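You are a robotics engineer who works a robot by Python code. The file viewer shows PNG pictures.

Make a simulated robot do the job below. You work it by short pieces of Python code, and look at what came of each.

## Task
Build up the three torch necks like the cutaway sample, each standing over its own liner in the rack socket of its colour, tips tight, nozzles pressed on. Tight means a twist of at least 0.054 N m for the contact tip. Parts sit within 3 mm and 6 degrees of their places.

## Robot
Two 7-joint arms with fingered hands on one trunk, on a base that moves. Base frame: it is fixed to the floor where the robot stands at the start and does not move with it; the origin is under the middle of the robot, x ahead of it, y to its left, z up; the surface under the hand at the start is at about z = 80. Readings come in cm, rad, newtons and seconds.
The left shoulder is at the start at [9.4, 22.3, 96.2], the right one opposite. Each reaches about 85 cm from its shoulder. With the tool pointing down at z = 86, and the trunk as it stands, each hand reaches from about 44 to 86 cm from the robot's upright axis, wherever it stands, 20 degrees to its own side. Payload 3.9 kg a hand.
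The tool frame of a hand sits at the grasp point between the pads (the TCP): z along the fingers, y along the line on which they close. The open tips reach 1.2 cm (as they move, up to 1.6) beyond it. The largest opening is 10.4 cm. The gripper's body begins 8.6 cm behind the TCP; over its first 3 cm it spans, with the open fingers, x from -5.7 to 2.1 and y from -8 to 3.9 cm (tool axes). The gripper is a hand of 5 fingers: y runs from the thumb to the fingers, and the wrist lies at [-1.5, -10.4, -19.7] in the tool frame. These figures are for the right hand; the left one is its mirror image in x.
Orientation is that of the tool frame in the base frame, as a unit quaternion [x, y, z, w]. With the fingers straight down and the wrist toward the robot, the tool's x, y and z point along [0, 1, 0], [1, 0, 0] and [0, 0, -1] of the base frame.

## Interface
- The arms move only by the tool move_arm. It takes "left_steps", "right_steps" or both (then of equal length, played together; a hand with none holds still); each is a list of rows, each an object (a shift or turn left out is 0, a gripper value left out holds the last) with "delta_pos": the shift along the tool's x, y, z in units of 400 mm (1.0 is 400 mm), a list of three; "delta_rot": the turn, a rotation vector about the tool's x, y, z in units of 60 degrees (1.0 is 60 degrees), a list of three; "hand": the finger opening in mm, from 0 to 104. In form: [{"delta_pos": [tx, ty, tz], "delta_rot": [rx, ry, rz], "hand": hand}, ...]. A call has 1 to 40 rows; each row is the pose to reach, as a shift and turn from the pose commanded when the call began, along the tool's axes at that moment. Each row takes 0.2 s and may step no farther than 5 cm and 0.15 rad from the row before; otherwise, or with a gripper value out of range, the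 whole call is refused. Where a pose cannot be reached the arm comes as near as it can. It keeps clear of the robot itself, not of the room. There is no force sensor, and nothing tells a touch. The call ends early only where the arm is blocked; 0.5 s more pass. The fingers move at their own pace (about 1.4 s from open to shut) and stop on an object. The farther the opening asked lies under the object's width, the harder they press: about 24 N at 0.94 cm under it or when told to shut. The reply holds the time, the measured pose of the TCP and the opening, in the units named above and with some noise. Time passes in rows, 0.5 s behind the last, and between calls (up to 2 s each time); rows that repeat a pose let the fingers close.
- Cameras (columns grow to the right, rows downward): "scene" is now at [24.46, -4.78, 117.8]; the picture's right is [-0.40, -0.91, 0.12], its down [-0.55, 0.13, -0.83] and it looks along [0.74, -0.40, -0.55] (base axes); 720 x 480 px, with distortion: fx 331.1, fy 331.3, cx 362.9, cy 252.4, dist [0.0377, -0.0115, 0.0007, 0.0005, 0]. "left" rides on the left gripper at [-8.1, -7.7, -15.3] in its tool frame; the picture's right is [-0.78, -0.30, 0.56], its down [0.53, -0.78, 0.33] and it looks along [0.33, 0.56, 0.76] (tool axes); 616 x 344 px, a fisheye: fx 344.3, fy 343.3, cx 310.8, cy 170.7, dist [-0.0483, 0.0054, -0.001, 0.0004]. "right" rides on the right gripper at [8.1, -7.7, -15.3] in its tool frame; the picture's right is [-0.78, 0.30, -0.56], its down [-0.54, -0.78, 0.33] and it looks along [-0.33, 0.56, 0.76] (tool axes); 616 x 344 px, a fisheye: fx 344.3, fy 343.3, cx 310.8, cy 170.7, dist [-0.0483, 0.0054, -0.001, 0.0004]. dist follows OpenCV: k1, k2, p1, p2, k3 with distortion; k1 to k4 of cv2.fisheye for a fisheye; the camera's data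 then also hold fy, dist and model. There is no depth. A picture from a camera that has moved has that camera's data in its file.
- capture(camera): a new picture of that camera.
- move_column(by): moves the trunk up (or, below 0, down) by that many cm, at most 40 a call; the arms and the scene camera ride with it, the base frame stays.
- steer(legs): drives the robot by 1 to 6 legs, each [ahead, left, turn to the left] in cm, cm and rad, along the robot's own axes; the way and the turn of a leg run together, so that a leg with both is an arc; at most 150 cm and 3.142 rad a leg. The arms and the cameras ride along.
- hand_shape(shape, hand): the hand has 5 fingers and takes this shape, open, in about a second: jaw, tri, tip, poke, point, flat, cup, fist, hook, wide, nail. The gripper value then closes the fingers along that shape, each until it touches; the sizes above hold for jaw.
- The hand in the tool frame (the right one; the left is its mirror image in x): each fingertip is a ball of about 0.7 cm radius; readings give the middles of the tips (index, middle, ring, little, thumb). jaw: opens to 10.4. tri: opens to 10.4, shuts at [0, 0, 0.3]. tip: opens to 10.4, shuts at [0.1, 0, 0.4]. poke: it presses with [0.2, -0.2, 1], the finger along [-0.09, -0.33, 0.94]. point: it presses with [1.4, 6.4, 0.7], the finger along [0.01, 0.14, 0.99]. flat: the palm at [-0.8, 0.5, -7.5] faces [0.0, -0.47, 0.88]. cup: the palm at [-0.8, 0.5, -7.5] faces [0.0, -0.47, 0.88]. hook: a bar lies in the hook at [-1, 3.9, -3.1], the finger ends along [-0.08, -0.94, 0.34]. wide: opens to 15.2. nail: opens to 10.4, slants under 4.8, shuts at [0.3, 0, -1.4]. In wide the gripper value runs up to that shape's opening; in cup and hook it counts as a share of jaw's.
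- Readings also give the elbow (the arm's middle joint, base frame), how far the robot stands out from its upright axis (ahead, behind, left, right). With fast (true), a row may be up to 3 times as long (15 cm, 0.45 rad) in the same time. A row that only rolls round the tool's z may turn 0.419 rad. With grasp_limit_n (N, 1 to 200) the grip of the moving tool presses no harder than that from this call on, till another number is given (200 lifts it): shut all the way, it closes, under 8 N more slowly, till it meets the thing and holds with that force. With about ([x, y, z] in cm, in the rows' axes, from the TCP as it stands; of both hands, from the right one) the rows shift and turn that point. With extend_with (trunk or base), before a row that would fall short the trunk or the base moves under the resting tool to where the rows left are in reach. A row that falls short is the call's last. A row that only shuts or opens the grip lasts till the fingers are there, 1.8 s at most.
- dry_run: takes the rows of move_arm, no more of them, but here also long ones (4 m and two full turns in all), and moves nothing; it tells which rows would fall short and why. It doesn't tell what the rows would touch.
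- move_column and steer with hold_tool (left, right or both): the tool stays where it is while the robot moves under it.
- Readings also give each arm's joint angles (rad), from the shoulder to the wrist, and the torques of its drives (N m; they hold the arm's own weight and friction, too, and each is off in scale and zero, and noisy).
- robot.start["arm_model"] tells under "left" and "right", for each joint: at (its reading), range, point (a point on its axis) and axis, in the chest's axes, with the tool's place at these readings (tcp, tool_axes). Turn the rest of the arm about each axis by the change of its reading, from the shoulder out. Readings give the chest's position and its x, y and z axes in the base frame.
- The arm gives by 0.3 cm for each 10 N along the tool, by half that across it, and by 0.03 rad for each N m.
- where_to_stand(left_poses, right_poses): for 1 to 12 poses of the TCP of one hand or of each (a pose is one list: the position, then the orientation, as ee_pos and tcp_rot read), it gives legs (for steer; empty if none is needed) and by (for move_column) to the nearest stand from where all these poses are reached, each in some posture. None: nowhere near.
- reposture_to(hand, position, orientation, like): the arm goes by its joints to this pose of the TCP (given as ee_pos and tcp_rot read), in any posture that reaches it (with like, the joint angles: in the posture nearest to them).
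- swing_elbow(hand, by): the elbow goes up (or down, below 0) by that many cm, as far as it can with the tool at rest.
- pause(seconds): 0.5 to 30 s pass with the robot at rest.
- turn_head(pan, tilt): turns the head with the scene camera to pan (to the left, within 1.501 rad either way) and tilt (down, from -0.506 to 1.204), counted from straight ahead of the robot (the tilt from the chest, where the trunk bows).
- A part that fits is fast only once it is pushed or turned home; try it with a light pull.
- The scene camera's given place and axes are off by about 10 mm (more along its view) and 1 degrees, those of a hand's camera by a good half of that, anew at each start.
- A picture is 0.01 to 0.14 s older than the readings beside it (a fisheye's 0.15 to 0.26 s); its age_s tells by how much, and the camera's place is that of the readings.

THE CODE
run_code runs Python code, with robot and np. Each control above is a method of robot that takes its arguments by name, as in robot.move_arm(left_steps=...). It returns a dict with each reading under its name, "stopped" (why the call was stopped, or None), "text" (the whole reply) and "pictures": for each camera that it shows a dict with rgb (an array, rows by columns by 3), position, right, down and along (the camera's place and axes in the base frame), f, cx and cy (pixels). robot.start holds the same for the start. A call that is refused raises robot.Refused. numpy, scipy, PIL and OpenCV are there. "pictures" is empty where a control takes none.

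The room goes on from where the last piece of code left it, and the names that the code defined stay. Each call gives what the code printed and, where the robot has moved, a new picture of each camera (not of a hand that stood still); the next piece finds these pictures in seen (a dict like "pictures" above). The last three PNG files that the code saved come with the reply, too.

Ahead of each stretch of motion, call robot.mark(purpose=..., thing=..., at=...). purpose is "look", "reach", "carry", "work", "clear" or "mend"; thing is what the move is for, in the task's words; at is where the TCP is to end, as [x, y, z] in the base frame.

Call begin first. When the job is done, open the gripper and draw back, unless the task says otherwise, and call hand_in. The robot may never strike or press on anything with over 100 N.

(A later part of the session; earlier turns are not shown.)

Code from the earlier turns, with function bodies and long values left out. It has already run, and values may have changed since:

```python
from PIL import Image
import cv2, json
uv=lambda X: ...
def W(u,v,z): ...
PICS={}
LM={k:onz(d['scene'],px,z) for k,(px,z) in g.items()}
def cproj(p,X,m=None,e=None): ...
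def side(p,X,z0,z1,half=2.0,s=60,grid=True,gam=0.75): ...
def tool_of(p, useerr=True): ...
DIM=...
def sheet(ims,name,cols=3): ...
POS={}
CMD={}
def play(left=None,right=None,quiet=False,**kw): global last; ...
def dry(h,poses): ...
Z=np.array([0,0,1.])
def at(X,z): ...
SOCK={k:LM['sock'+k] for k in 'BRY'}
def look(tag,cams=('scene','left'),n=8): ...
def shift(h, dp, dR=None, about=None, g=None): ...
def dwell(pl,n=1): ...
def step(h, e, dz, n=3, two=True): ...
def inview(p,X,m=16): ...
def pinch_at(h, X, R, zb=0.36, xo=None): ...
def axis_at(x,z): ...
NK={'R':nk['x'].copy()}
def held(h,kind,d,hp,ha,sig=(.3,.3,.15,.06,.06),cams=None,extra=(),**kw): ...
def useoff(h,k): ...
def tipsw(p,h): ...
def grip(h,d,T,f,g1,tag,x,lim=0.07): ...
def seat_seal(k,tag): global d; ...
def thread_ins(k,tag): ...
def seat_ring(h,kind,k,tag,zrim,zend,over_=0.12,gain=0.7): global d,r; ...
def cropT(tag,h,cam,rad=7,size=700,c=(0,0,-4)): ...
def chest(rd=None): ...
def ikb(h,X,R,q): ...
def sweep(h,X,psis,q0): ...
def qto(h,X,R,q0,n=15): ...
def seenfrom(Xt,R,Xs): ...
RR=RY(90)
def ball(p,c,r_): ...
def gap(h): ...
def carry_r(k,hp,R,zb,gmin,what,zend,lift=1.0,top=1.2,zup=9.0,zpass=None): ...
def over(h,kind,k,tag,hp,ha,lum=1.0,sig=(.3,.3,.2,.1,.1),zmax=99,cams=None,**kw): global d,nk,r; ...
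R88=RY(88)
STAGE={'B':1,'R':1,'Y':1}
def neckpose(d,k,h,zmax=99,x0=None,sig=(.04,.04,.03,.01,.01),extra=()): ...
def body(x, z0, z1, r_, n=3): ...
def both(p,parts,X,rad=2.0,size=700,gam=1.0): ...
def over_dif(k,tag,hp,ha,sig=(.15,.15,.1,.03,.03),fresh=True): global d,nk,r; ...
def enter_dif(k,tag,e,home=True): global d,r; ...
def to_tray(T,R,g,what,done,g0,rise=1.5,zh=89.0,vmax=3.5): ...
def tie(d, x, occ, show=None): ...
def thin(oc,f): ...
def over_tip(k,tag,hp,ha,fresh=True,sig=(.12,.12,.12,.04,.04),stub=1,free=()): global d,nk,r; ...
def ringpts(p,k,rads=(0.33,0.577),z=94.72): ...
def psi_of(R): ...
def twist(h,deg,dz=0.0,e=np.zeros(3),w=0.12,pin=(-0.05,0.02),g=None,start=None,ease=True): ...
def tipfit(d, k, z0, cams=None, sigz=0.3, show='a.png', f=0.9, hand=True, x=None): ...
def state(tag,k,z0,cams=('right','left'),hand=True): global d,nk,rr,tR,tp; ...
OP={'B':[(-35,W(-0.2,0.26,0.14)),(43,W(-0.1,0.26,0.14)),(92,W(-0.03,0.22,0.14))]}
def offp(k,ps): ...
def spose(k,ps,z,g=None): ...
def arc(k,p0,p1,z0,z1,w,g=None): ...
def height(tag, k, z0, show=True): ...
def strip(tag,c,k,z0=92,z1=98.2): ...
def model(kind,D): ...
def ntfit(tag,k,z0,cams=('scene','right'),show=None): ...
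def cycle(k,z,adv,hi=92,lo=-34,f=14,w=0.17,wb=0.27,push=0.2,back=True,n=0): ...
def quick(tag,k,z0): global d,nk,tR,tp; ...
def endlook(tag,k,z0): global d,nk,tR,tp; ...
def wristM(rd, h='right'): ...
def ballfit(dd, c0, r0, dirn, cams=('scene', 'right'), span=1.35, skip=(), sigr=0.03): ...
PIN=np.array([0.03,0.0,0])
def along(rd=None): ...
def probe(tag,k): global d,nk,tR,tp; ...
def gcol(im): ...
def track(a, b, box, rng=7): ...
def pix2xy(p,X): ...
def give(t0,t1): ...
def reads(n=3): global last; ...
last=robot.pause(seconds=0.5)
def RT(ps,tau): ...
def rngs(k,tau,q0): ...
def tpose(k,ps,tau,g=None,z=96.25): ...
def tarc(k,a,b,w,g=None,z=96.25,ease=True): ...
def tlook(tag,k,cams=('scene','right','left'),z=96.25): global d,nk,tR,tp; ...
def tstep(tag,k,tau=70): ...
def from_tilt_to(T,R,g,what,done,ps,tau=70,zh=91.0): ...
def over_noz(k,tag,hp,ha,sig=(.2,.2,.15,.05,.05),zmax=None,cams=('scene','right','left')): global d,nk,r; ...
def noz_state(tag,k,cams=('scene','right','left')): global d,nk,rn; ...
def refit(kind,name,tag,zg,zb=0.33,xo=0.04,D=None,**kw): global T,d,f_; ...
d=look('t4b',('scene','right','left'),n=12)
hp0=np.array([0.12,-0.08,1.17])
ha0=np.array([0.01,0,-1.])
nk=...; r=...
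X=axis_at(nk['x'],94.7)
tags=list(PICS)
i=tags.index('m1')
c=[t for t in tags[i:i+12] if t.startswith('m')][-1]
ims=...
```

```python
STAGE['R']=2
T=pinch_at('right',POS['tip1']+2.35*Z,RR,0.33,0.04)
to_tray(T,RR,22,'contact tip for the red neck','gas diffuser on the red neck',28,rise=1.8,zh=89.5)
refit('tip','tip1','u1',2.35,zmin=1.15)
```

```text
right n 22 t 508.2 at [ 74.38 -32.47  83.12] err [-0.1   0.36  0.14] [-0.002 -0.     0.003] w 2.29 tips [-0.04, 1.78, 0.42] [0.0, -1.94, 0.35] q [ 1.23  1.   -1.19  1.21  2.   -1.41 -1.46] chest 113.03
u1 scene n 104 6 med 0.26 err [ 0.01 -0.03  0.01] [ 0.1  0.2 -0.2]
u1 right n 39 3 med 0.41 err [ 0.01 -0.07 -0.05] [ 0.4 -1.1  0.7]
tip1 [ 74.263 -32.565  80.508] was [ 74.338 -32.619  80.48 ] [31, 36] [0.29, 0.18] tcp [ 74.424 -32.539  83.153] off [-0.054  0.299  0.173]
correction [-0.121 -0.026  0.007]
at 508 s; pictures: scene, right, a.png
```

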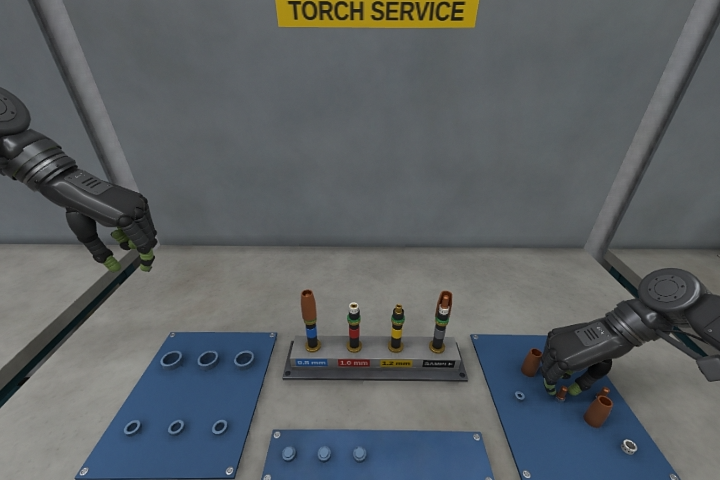

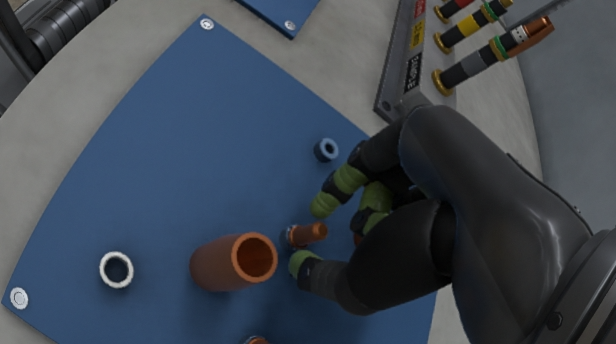

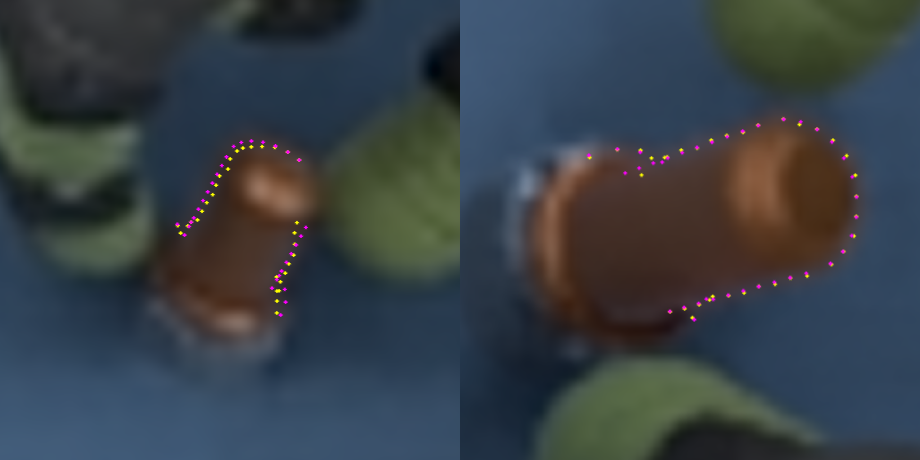

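```python
d,hp,ha=grip('right',d,T,10,18,'u2',np.r_[POS['tip1'],0,0])
r=held('right','tip',d,hp,ha,sig=(.12,.12,.08,.03,.03),rngs=(3,2,1.5),zmin=1.15);print(gap('right'));sheet(r['ims'],'a.png',2)
```

```text
right n 2 t 509.6 at [ 74.32 -32.52  83.02] err [-0.04  0.34  0.03] [-0.002 -0.     0.003] w 0.98 tips [0.08, 1.01, 0.39] [0.13, -1.08, 0.2] q [ 1.22  1.   -1.19  1.22  2.   -1.41 -1.46] chest 113.03
u2 scene n 103 7 med 0.27 err [ 0.01 -0.01  0.  ] [-0.   0.2 -0.3]
u2 right n 38 3 med 0.30 err [-0.01  0.03 -0.19] [ 0.1  0.5 -0.7]
in hand [ 0.054 -0.058  2.599] [-0.001  0.    -1.   ] [0.08, 1.01, 0.39] [0.13, -1.08, 0.2]
tip at [ 74.199 -32.598  80.504] lean [0.023 0.017] in hand [ 0.119 -0.091  2.575] [-0.024  0.017 -1.   ] n [9, 11] [0.29, 0.15] sd [0.037 0.02  0.028 0.01  0.016]
2.09
at 510 s; pictures: scene, right, a.png
```

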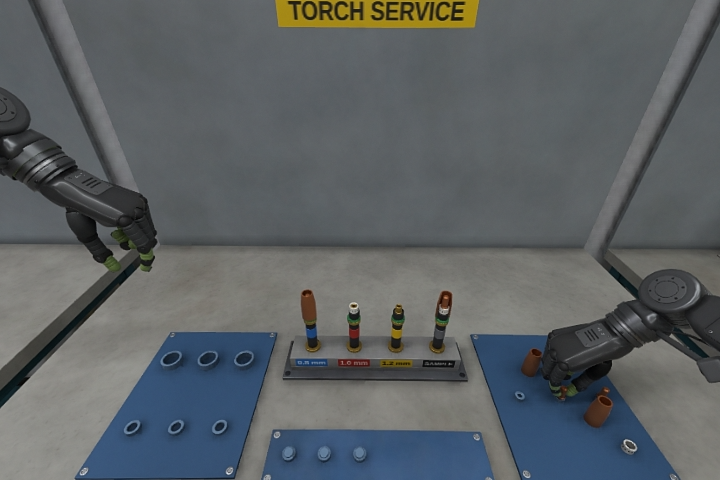

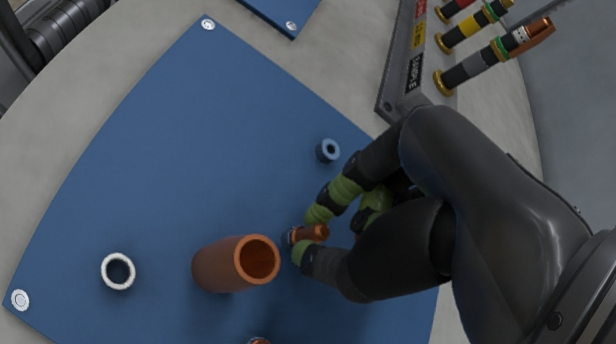

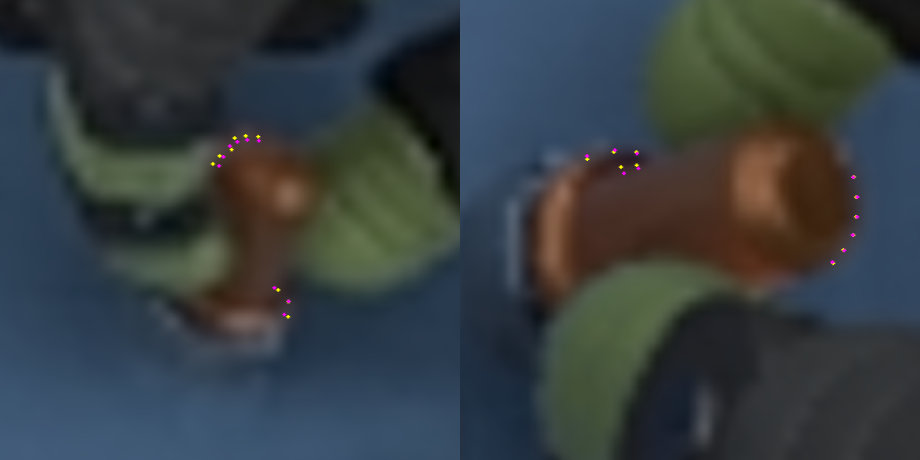

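```python
hp,ha=np.array([0.07,-0.06,2.59]),np.array([0,0,-1.])
NK['R']=np.r_[W(82.30,3.94,81.71),0,0]
if carry_r('R',hp,R88,95.05,1.7,'contact tip for the red neck',94.34,lift=2.2,top=1.0,zup=9):
    rd0=last;over_tip('R','u3',hp,ha)
```

```text
right n 4 t 510.9 at [ 74.37 -32.59  85.42] err [0.01 0.28 0.23] [-0.002 -0.     0.003] w 0.94 tips [0.08, 1.01, 0.39] [-0.06, -1.09, 0.23] q [ 1.26  1.01 -1.18  1.23  2.   -1.45 -1.43] chest 113.03
right n 22 t 516.0 at [82.48  4.05 97.5 ] err [0.   0.34 0.03] [0.    0.    0.003] w 0.94 tips [0.08, 1.01, 0.39] [-0.06, -1.09, 0.23] q [ 1.59  0.22 -1.27  0.98  1.82 -1.32 -0.8 ] chest 113.02
u3 scene n 102 6 med 0.27 err [ 0.01 -0.03 -0.01] [-0.  -0.1 -0.2]
u3 right n 43 3 med 0.29 err [0.07 0.08 0.03] [ 0.6 -1.1 -1.7]
neck R [82.303  3.952 81.707] lean [-0.003 -0.006] top [82.271  3.878] [105, 101] [0.19, 0.33]
tie scene [0.046 0.063 0.078] [38] [0.25]
tie right [0.008 0.057 0.008] [44] [0.19]
tip [82.516  4.113 94.95 ] lean [0.02  0.032] hand [-0.016 -0.063  2.616] [-0.02   0.034 -0.999] [42, 35] [0.48, 0.26] [0.018 0.011 0.025 0.005 0.006] {} 
off [0.249 0.241] F [0. 0. 0.]
at 516 s; pictures: scene, right, a.png
```

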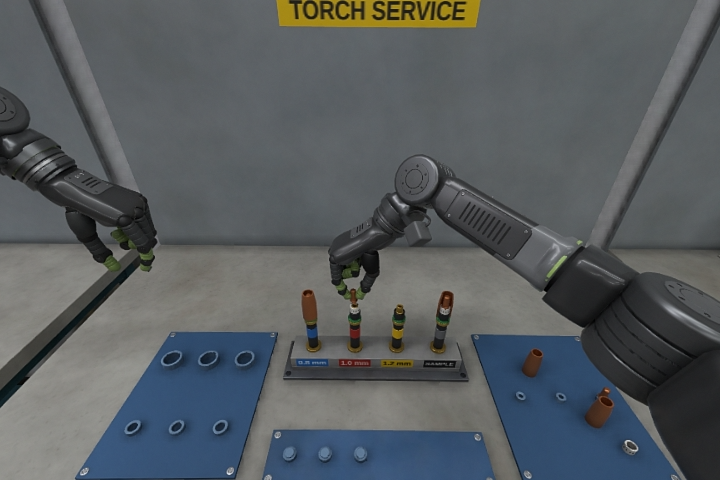

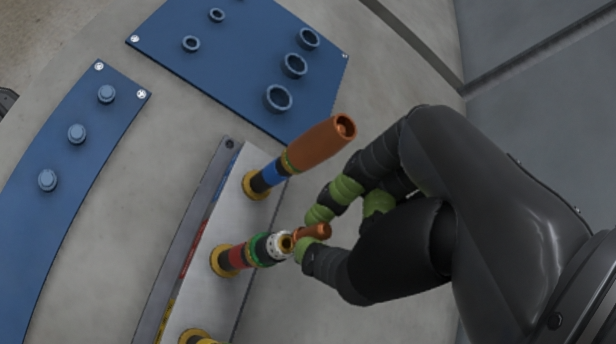

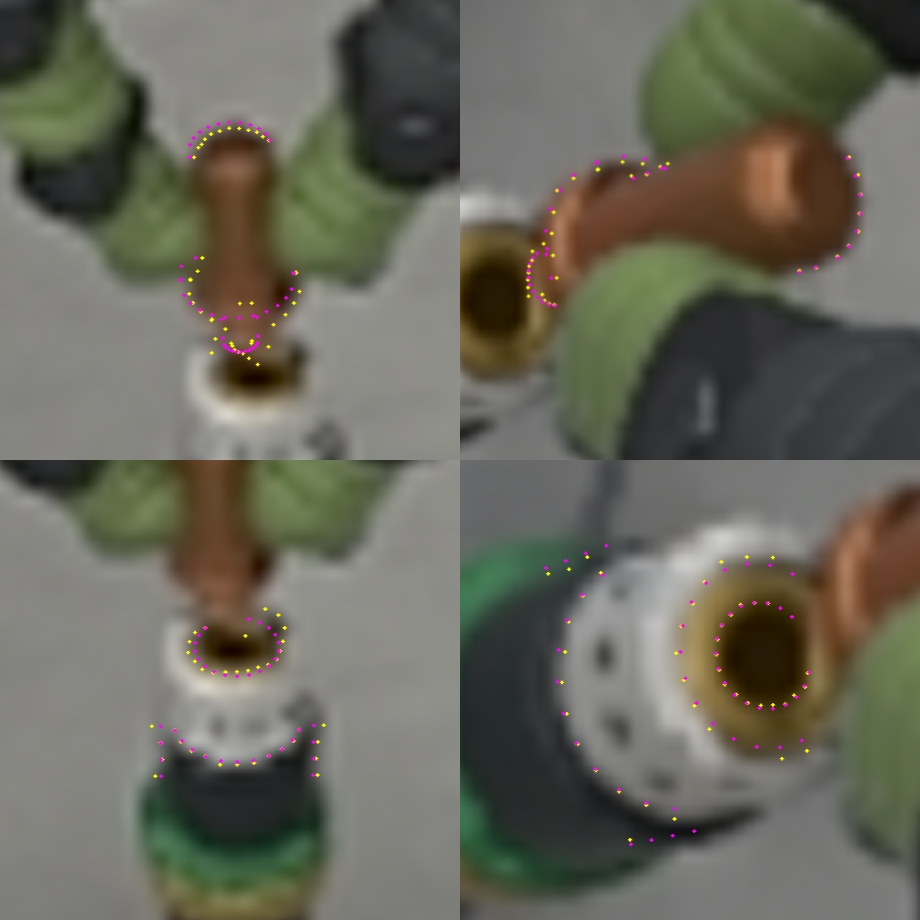

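```python
hp,ha=r['hp'],r['ha']
step('right',W(-0.22,-0.21,0),0.1,two=False)
over_tip('R','u4',hp,ha)
```

```text
right n 4 t 516.9 at [82.2   3.96 97.48] err [-0.05  0.46  0.11] [0.    0.    0.003] w 0.94 tips [0.08, 1.01, 0.39] [-0.06, -1.09, 0.23] q [ 1.59  0.23 -1.27  1.    1.82 -1.32 -0.8 ] chest 113.02
u4 scene n 106 8 med 0.26 err [-0.   -0.04 -0.  ] [ 0.1 -0.1 -0.3]
u4 right n 45 3 med 0.28 err [ 0.06  0.06 -0.06] [-0.3 -1.4 -0.4]
neck R [82.308  3.931 81.69 ] lean [-0.    -0.002] top [82.302  3.907] [106, 101] [0.19, 0.31]
tie scene [0.033 0.045 0.057] [35] [0.2]
tie right [-0.008  0.011  0.003] [38] [0.26]
tip [82.249  3.778 94.913] lean [0.017 0.039] hand [-0.036 -0.037  2.592] [-0.016  0.041 -0.999] [41, 33] [0.2, 0.21] [0.016 0.009 0.022 0.005 0.005] {} 
off [-0.051 -0.124] F [-0.262  0.086 -0.474]
at 517 s; pictures: scene, a.png
```

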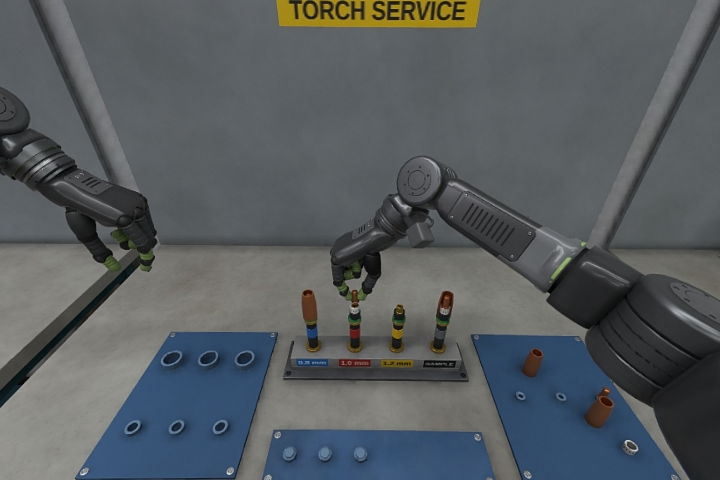

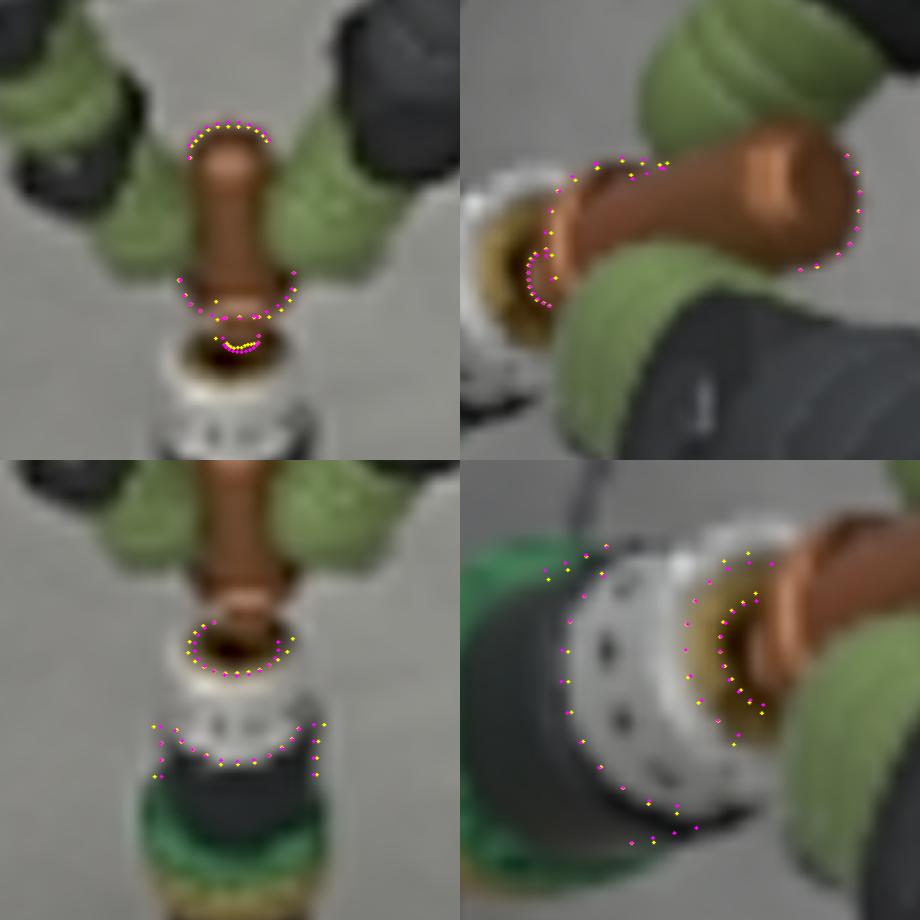

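```python
hp,ha=r['hp'],r['ha'];e=W(0.03,0.08,0)
play(right=dwell([shift('right',e-0.15*Z),shift('right',e-0.35*Z),shift('right',e-0.62*Z)],3))
over_tip('R','u5',hp,ha,stub=0)
```

```text
right n 6 t 518.6 at [82.25  3.85 96.91] err [-0.03  0.26  0.16] [0.    0.    0.003] w 0.74 tips [0.1, 0.93, 0.41] [0.06, -1.18, 0.26] q [ 1.58  0.23 -1.27  1.    1.81 -1.31 -0.8 ] chest 113.02
u5 scene n 105 8 med 0.27 err [ 0.   -0.03 -0.  ] [ 0.1 -0.1 -0.2]
u5 right n 46 3 med 0.27 err [-0.07 -0.02  0.02] [-0.  -0.2 -0.2]
neck R [82.293  3.913 81.686] lean [-0.004 -0.006] top [82.241  3.829] [107, 102] [0.2, 0.3]
tie scene [0.012 0.048 0.019] [31] [0.26]
tie right [ 0.002  0.021 -0.021] [25] [0.3]
tip [82.315  3.894 94.278] lean [-0.008 -0.018] hand [-0.067  0.002  2.576] [ 0.007 -0.016 -1.   ] [23, 20] [0.09, 0.34] [0.032 0.019 0.028 0.008 0.012] {} 
off [0.071 0.061] F [-0.371 -0.169 -0.747]
at 519 s; pictures: scene, right, a.png
```

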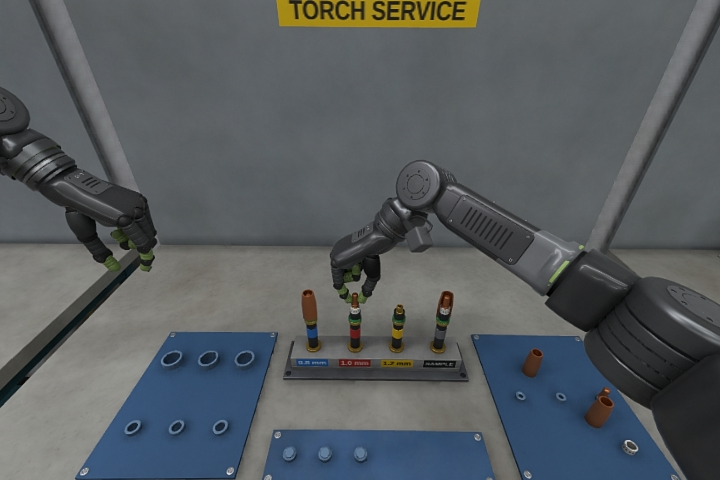

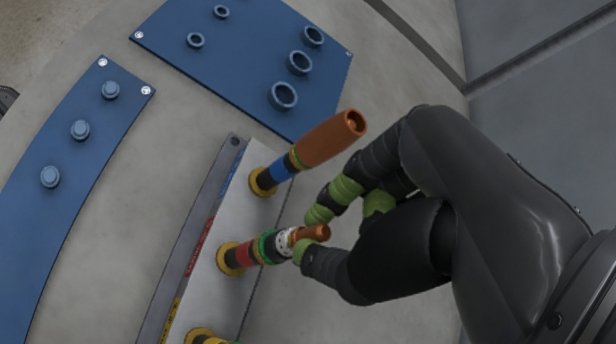

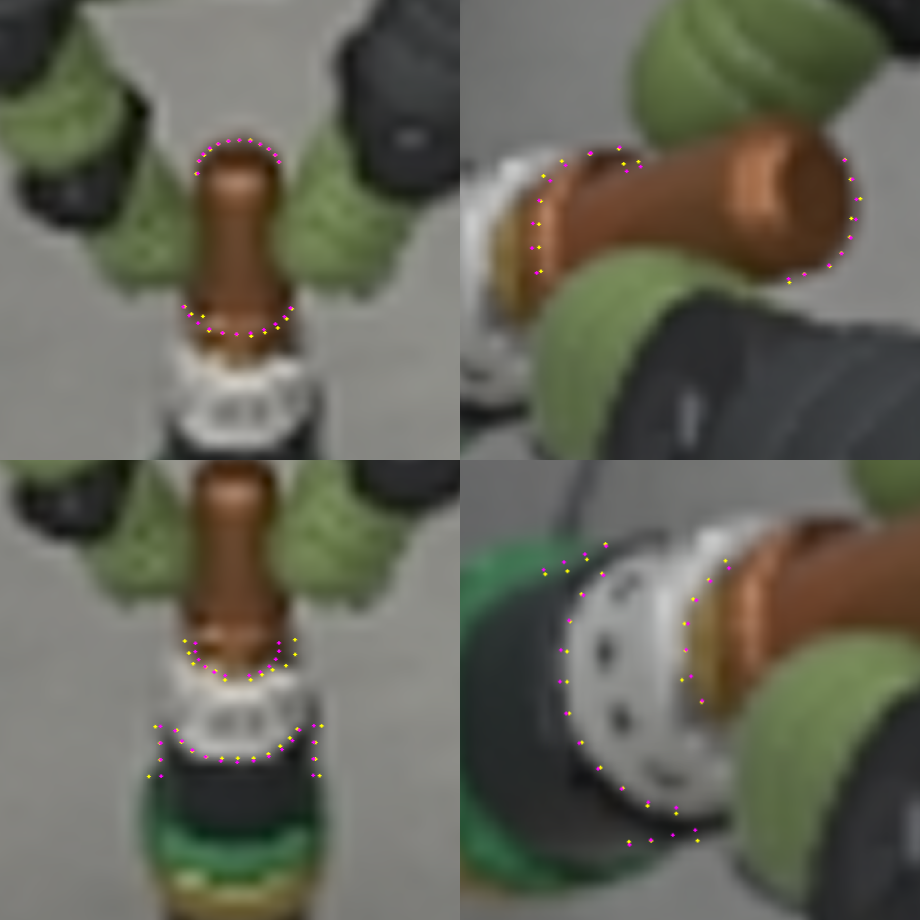

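```python
print(uv(r['tp']),uv(r['tp']-CMD['right'][0]),[(a,uv(b)) for a,b in OP['B']])
OP['R']=[(a,b.copy()) for a,b in OP['B']]
print(uv(spose('R',88,96.85)[0]-CMD['right'][0]))
dry('right',arc('R',88,-70,96.85,96.6,0.14))
dry('right',arc('R',88,120,96.85,96.6,0.07))
```

```text
Traceback (most recent call last):
  File "code223", line 1, in <module>
    print(uv(r['tp']),uv(r['tp']-CMD['right'][0]),[(a,uv(b)) for a,b in OP['B']])
             ~^^^^^^
KeyError: 'tp'
at 519 s; pictures: none, as the robot has not moved
```

```python
tp,tR=tool_of(d['right'])
print(uv(tp),uv(tp-CMD['right'][0]),[(a,uv(b)) for a,b in OP['B']])
OP['R']=[(a,b.copy()) for a,b in OP['B']]
print(uv(spose('R',88,96.85)[0]-CMD['right'][0]))
dry('right',arc('R',88,-70,96.85,96.6,0.14))
dry('right',arc('R',88,120,96.85,96.6,0.07))
print(robot.start['arm_model']['right'] if False else [j['range'] for j in robot.start['arm_model']['right']['joints']] if 'joints' in robot.start['arm_model']['right'] else robot.start['arm_model']['right'].keys())
```

```text
[82.248  3.889 96.854] [-0.034  0.301  0.104] [(-35, array([-0.13,  0.25,  0.15])), (43, array([-0.1 ,  0.27,  0.15])), (92, array([-0.09,  0.32,  0.18]))]
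[ 0.139  0.036 -0.078]
every row is in reach
right fingertips at the last pose, as now bent (base frame): [[77.0, -30.4, 96.2], [76.2, -29.1, 102.4], [74.5, -28.8, 103.1], [73.4, -28.6, 103.6], [77.1, -28.3, 96.3]]
every row is in reach
right fingertips at the last pose, as now bent (base frame): [[76.7, -28.6, 96.1], [77.8, -29.7, 102.3], [79.5, -29.7, 103.0], [80.6, -29.7, 103.5], [77.0, -30.7, 96.2]]
dict_keys(['at', 'range', 'point', 'axis', 'slides', 'tcp', 'tool_axes'])
at 519 s; pictures: scene
```

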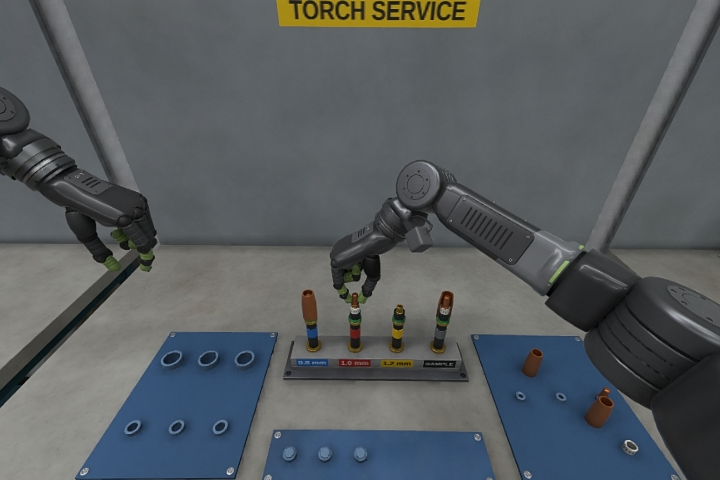

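```python
print(np.round(robot.start['arm_model']['right']['range'],2).tolist())
for t in ['n6','n7','n8','n9','n10','n11','n12','n13','n15','n16','o0','o1','o2','o3','o4']:
    rd=PICS[t]['right']['rd'];tp_,tR_=tool_of(PICS[t]['right']);print(t,rd['time_s'],round(psi_of(tR_)),np.round(rd['right_joint angles'],2),uv(tp_).round(2))
print(last['text'])
```

```text
[[-1.15, 2.97], [-0.4, 2.57], [-2.57, 2.57], [0.03, 2.51], [-2.86, 2.86], [-2.01, 2.01], [-3.0, 3.0]]
n6 280.7 43 [ 1.57  0.13 -1.39  1.25  1.22 -1.11  0.39] [82.08 11.98 96.97]
n7 283.6 -23 [ 1.64 -0.15 -1.48  1.06  0.88 -1.66  1.56] [82.24 11.97 96.9 ]
n8 287.9 92 [ 1.56 -0.04 -1.22  0.71  1.75 -1.33 -0.91] [82.17 11.97 96.92]
n9 295.7 92 [ 1.59 -0.03 -1.31  0.71  1.85 -1.29 -0.92] [82.2  12.01 96.88]
n10 300.9 -34 [ 1.7  -0.24 -1.62  0.91  1.02 -1.66  1.72] [82.48 12.02 96.73]
n11 302.2 -34 [ 1.71 -0.23 -1.62  0.92  1.03 -1.67  1.71] [82.45 11.96 97.16]
n12 306.5 92 [ 1.58 -0.04 -1.29  0.69  1.83 -1.3  -0.94] [82.28 11.99 96.81]
n13 328.9 92 [ 1.59 -0.03 -1.32  0.71  1.85 -1.29 -0.93] [82.27 11.91 96.72]
n15 400.4 -34 [ 1.71 -0.23 -1.61  0.92  1.02 -1.67  1.72] [82.39 12.33 96.32]
n16 404.5 92 [ 1.57 -0.04 -1.29  0.7   1.83 -1.3  -0.93] [82.25 11.93 96.5 ]
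o0 406.3 92 [ 1.6  -0.04 -1.35  0.68  1.89 -1.28 -0.95] [82.39 11.97 96.47]
o1 407.4 86 [ 1.59  0.01 -1.37  0.8   1.85 -1.2  -0.79] [82.35 11.99 96.46]
o2 409.1 74 [ 1.62  0.09 -1.46  0.98  1.77 -1.06 -0.47] [82.39 11.89 96.52]
o3 411.0 47 [ 1.72  0.14 -1.64  1.21  1.48 -0.93  0.31] [82.41 11.62 96.62]
o4 412.2 47 [ 1.73  0.18 -1.64  1.27  1.48 -0.93  0.33] [81.79 10.68 96.76]
time_s: 518.6
left_ee_pos: [87.33, 2.29, 105.77]
left_tcp_rot: [0.979, -0.203, -0.001, -0.001]
left_width: 3.01
left_shape: tip
left_fingertips: [[-0.07, 2.17, 0.44], [0.91, -0.45, -4.64], [2.54, -0.69, -5.42], [3.63, -0.89, -6.22], [0.09, -2.29, 0.31]]
left_joint angles: [1.754, 0.785, -1.246, 0.846, 2.025, -1.826, -1.332]
left_joint torques: [15.06, -0.66, 4.95, 0.4, 0.51, 0.26, -0.04]
left_elbow: [65.78, 21.6, 115.99]
right_ee_pos: [76.86, -29.54, 96.91]
right_tcp_rot: [0.221, 0.975, 0.0, 0.0]
right_width: 0.74
right_shape: tip
right_fingertips: [[0.1, 0.93, 0.41], [-0.78, -0.26, -5.73], [-2.41, -0.47, -6.58], [-3.56, -0.56, -6.99], [0.06, -1.18, 0.26]]
right_joint angles: [1.58, 0.229, -1.267, 1.005, 1.813, -1.311, -0.801]
right_joint torques: [17.99, -1.36, 6.09, 2.2, 0.42, 0.45, 0.0]
right_elbow: [44.66, -47.16, 111.28]
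right joints allow a turn about the tool's z of: [2.967, -0.524]
trunk travel left (down, up): [-24.7, 14.5]
robot x, y, heading: [22.84, -7.65, -0.409]
stands out: [64.4, 39.5, 51.4, 35.5]
chest position: [22.84, -7.54, 113.02]
chest axes: [[0.9148, -0.3957, -0.0807], [0.3969, 0.9179, -0.0015], [0.0746, -0.0306, 0.9967]]
head pan, tilt: [0.002, 0.499]
at 519 s; pictures: none, as the robot has not moved
```

```python
OP['R']=[(-55,W(-0.13,0.25,0.15)),(43,W(-0.1,0.27,0.15)),(100,W(-0.06,0.31,0.13))]
robot.mark(purpose="work",thing="screw the contact tip into the red neck",at=list(spose('R',-55,96.55)[0]))
PIN0=PIN.copy();PIN=np.array([-0.03,-0.02,0])
a1=arc('R',88,60,96.72,96.64,0.12)[:-1];PIN=np.array([0.0,-0.01,0]);a2=arc('R',62,-55,96.63,96.58,0.16)
pl=arc('R',88,-55,96.68,96.58,0.15)
PIN=PIN0
play(right=dwell(pl,1),fast=True,grasp_limit_n=10)
d=look('u6',('scene','right','left'));tp,tR=tool_of(d['right']);print('tcp',uv(tp),'off',uv(tp-CMD['right'][0]),psi_of(tR))
nk=ntfit('u6','R',94.25,cams=('scene','right','left'),show='a.png')
```

```text
right n 19 t 522.9 at [82.29  3.89 96.69] err [-0.15  0.21  0.26] [ 0.002 -0.003  0.003] w 0.59 tips [0.1, 0.93, 0.41] [0.06, -1.18, 0.26] q [ 1.71 -0.09 -1.56  1.03  1.04 -1.9   1.97] chest 113.44
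u6 scene n 85 6 med 0.26 err [ 0.01 -0.01  0.01] [-0.   0.1 -0.5]
u6 right n 18 3 med 0.53 err [-0.05  0.12  0.03] [ 2.2 -0.2 -3. ]
u6 left n 79 5 med 0.32 err [ 0.07 -0.01  0.09] [-0.2 -0.6 -0.7]
tcp [82.284  3.884 96.683] off [-0.152  0.202  0.253] -55.069007887325014
u6 neck [82.31   3.964 81.753] lean [-0.007 -0.003] tip origin 94.304 [117, 108, 93] [0.09, 0.21, 0.3]
at 523 s; pictures: scene, right, a.png
```

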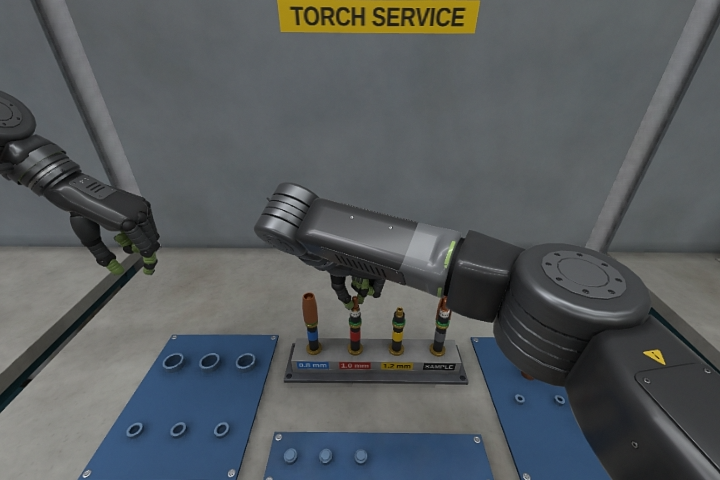

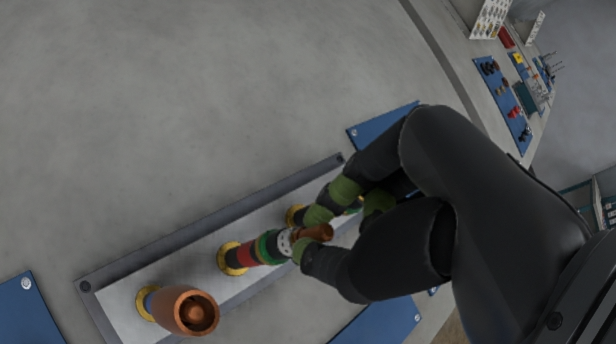

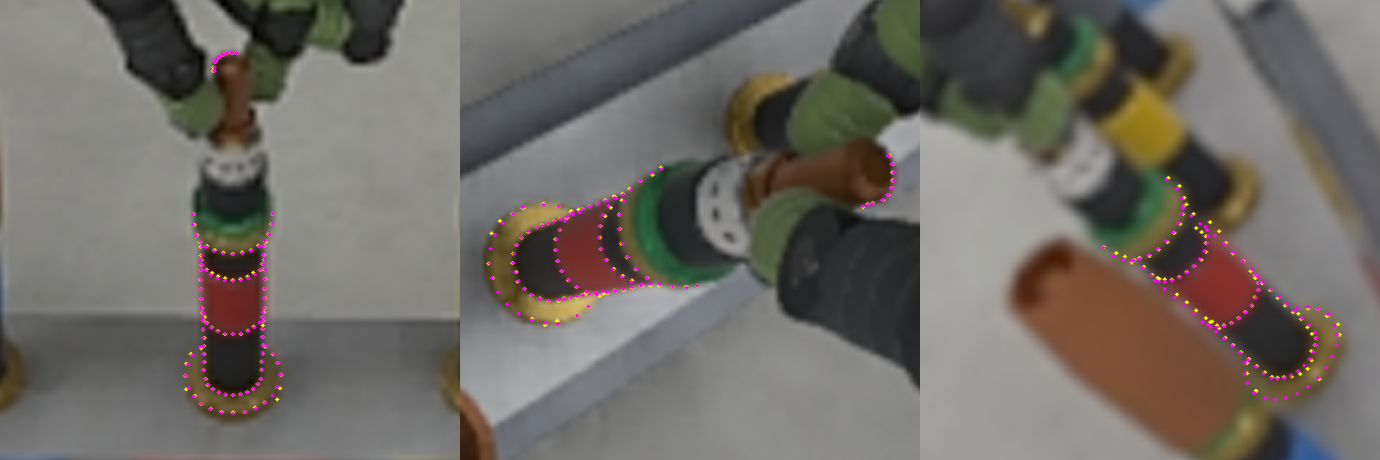

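```python
pl=[spose('R',-55,96.62,20)]+arc('R',-55,105,96.7,96.86,0.27,20)
play(right=dwell(pl,1),fast=True)
z_=quick('u7','R',94.3);sheet(nk['ims'],'a.png',2)
```

```text
right n 14 t 527.0 at [82.34  3.85 96.92] err [-0.05  0.21  0.19] [0.001 0.004 0.004] w 1.94 tips [0.02, 1.71, 0.37] [-0.04, -1.82, 0.35] q [ 1.61  0.1  -1.25  0.72  1.91 -1.51 -1.2 ] chest 112.99
u7 scene n 96 7 med 0.27 err [ 0.   -0.01 -0.01] [-0.2 -0.  -0.3]
u7 right n 44 3 med 0.28 err [0.08 0.03 0.02] [-0.1 -1.2  0.1]
tcp [82.293  4.002 96.779] off [-0.096  0.364  0.049]
u7 neck [82.301  3.94  81.679] lean [0.003 0.001] tip origin 94.293 [145, 138] [0.18, 0.21]
at 527 s; pictures: scene, right, a.png
```

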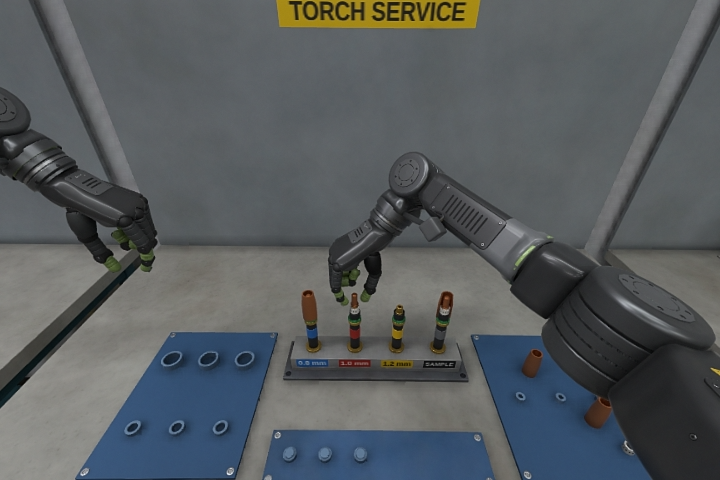

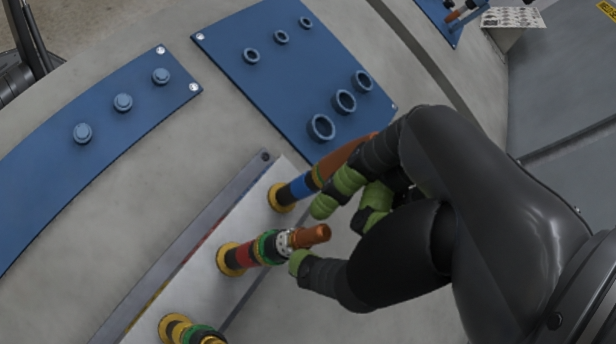

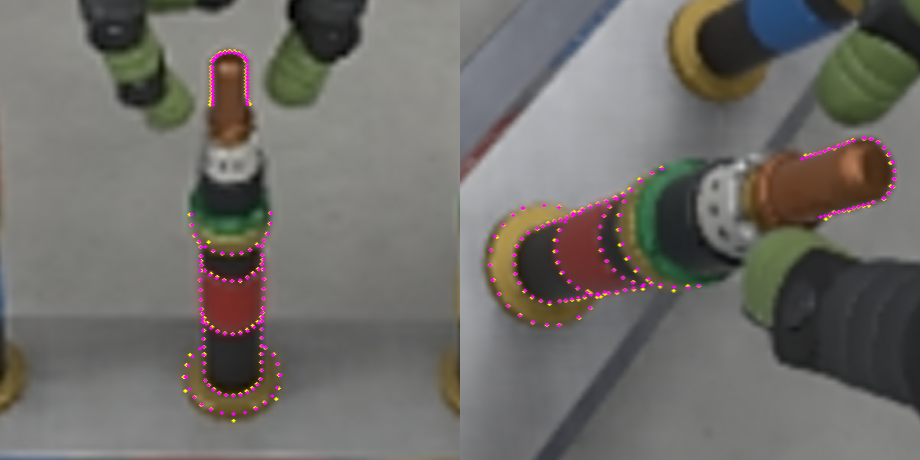

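```python
OP['R']=[(-55,W(-0.14,0.23,0.2)),(43,W(-0.1,0.27,0.15)),(105,W(-0.08,0.31,0.12))]
ADV=0.0356;zt=94.29;NST={'R':143}
for i in range(4):
    cycle('R',zt+2.6,ADV,hi=105,lo=-55,f=10,w=0.19,wb=0.29,push=0.1,n=1 if i==3 else 0);zt-=ADV;NST['R']+=160
    if last['stopped']: break
z_=quick('u8','R',zt);sheet(nk['ims'],'a.png',2);print(zt)
```

```text
right n 30 t 534.9 at [82.37  3.82 96.97] err [-0.04  0.18  0.24] [0.001 0.003 0.006] w 2.21 tips [-0.02, 1.82, 0.42] [-0.04, -1.82, 0.35] q [ 1.6   0.09 -1.25  0.71  1.9  -1.52 -1.21] chest 113.29
right n 30 t 543.2 at [82.38  4.   96.79] err [-0.03  0.36  0.09] [ 0.001 -0.002  0.004] w 2.14 tips [0.1, 1.75, 0.4] [-0.04, -1.82, 0.35] q [ 1.61  0.1  -1.28  0.73  1.94 -1.5  -1.21] chest 113.15
right n 30 t 551.4 at [82.39  3.97 96.79] err [-0.02  0.33  0.13] [ 0.003  0.003 -0.002] w 1.96 tips [0.01, 1.69, 0.42] [-0.12, -1.75, 0.28] q [ 1.61  0.1  -1.3   0.71  1.95 -1.49 -1.21] chest 113.42
right n 31 t 559.3 at [82.37  3.91 96.69] err [-0.04  0.27  0.06] [0.002 0.005 0.004] w 1.96 tips [0.06, 1.67, 0.4] [0.0, -1.7, 0.3] q [ 1.62  0.1  -1.3   0.72  1.96 -1.49 -1.21] chest 113.01
u8 scene n 97 7 med 0.26 err [ 0.01 -0.02  0.  ] [ 0.   0.1 -0.3]
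u8 right n 45 3 med 0.24 err [0.05 0.11 0.  ] [ 0.8 -0.5  0.3]
tcp [82.298  3.985 96.75 ] off [-0.111  0.347  0.123]
u8 neck [82.334  3.948 81.681] lean [0.001 0.002] tip origin 94.151 [146, 137] [0.1, 0.21]
94.1476
at 559 s; pictures: scene, a.png
```

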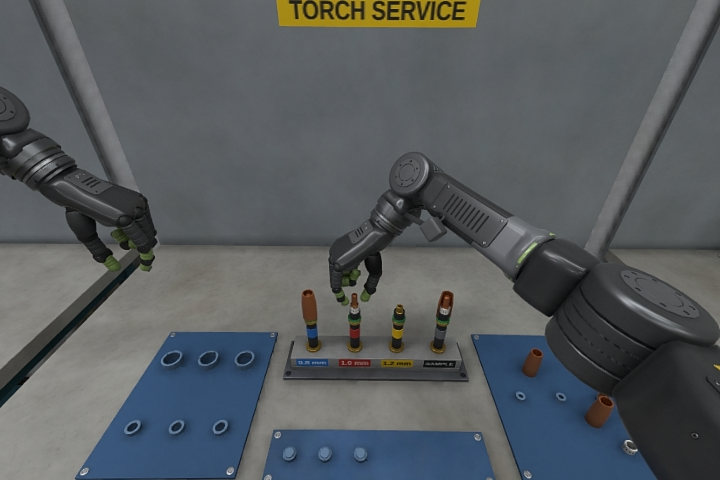

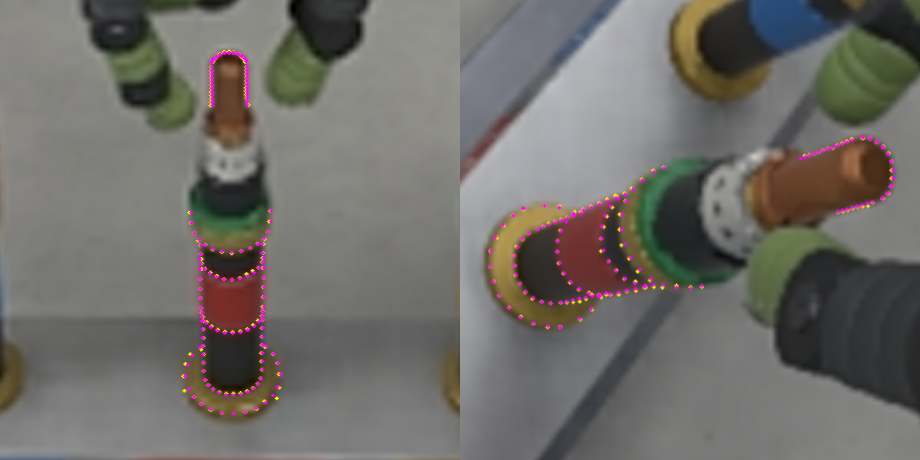

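```python
for i in range(3):
    cycle('R',zt+2.6,ADV,hi=105,lo=-55,f=10,w=0.19,wb=0.29,push=0.1,n=1 if i==2 else 0);zt-=ADV;NST['R']+=160
    if last['stopped']: break
z_=quick('u9','R',zt);sheet(nk['ims'],'a.png',2);print(zt)
for t in ('n12','n13','n16'): ntfit(t,'B',94.1)
```

```text
right n 30 t 567.4 at [82.24  3.9  96.66] err [-0.17  0.27  0.07] [ 0.008 -0.004  0.002] w 2.24 tips [0.04, 1.67, 0.36] [-0.02, -1.8, 0.29] q [ 1.61  0.1  -1.28  0.73  1.94 -1.49 -1.21] chest 113.28
right n 30 t 575.6 at [82.26  3.82 96.4 ] err [-0.15  0.18 -0.16] [0.003 0.003 0.004] w 1.98 tips [0.04, 1.67, 0.36] [-0.02, -1.8, 0.29] q [ 1.62  0.1  -1.31  0.72  1.97 -1.49 -1.21] chest 113.08
right n 31 t 583.6 at [82.28  3.87 96.41] err [-0.13  0.23 -0.11] [0.004 0.006 0.004] w 2.28 tips [0.04, 1.67, 0.36] [-0.02, -1.8, 0.29] q [ 1.61  0.1  -1.3   0.72  1.96 -1.49 -1.21] chest 113.11
u9 scene n 98 6 med 0.26 err [-0.01 -0.04  0.01] [ 0.2 -0.2 -0.4]
u9 right n 19 0 med 1.82 err [0.04 0.04 0.01] [ 0.7  0.1 -1.9]
tcp [82.384  4.036 96.525] off [-0.025  0.398  0.004]
u9 neck [82.265  4.001 81.77 ] lean [ 0.008 -0.003] tip origin 93.959 [146, 140] [0.19, 0.21]
94.04079999999999
n12 neck [82.318 11.936 81.718] lean [0.003 0.001] tip origin 94.267 [147, 141] [0.1, 0.2]
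n13 neck [82.319 11.926 81.688] lean [0.005 0.003] tip origin 94.178 [147, 132] [0.11, 0.28]
n16 neck [82.326 11.946 81.689] lean [-0.001  0.001] tip origin 93.989 [147, 140] [0.2, 0.28]
at 584 s; pictures: scene, a.png
```

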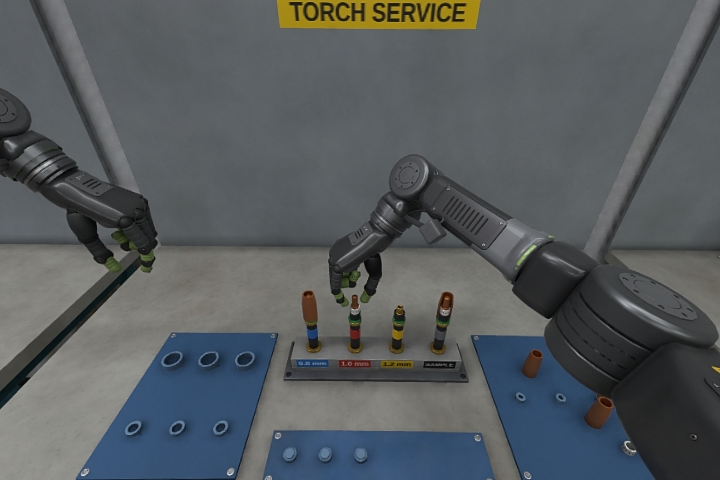

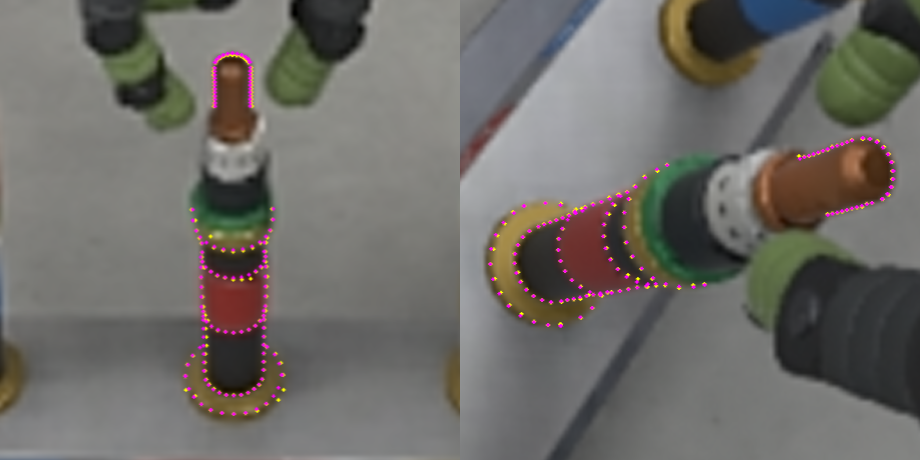

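```python
z_=quick('u9b','R',zt);sheet(nk['ims'],'a.png',2)
```

```text
u9b scene n 97 6 med 0.27 err [-0.01 -0.04  0.01] [ 0.2 -0.1 -0.4]
u9b right n 19 0 med 1.79 err [0.02 0.03 0.02] [ 0.8  0.8 -1.5]
tcp [82.352  4.024 96.528] off [-0.057  0.387  0.007]
u9b neck [82.228  3.99  81.78 ] lean [ 0.008 -0.003] tip origin 93.949 [145, 140] [0.1, 0.21]
at 584 s; pictures: a.png
```

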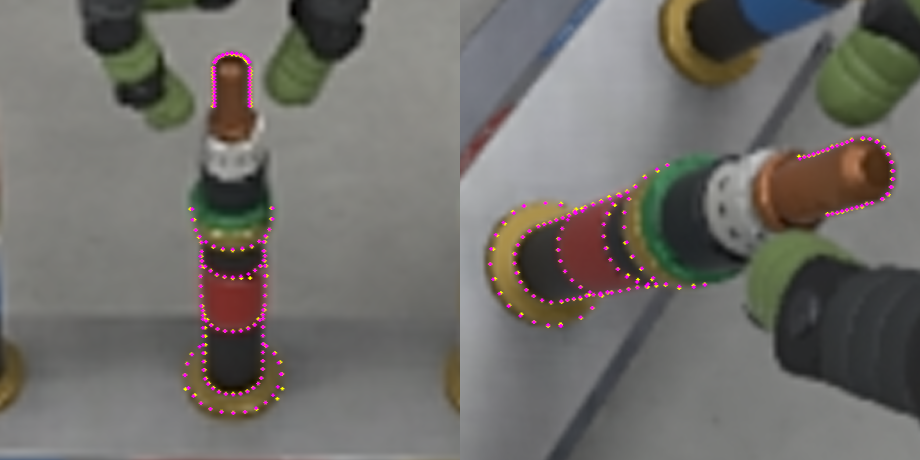

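```python
ims=[]
for t in ('u8','u9b'):
    p=PICS[t]['right'];im=cv2.resize(p['rgb'].astype(np.uint8),None,fx=2,fy=2,interpolation=cv2.INTER_CUBIC)
    for k_ in LM:
        if k_[1]=='T':
            q=cproj(p,LM[k_],None,np.zeros(6))[0]
            if np.isfinite(q).all() and abs(q).max()<2000: cv2.circle(im,(int(q[0]*2+1),int(q[1]*2+1)),2,(255,0,255),-1)
    ims.append(im);print(t,np.round(p['position'],2),{k:v for k,v in p.items() if k in('age_s',)})
Image.fromarray(np.vstack(ims)).save('a.png')
```

```text
u8 [ 67.73 -35.96 111.99] {'age_s': 0.249}
u9b [ 67.88 -35.94 111.75] {'age_s': 0.238}
at 584 s; pictures: a.png
```

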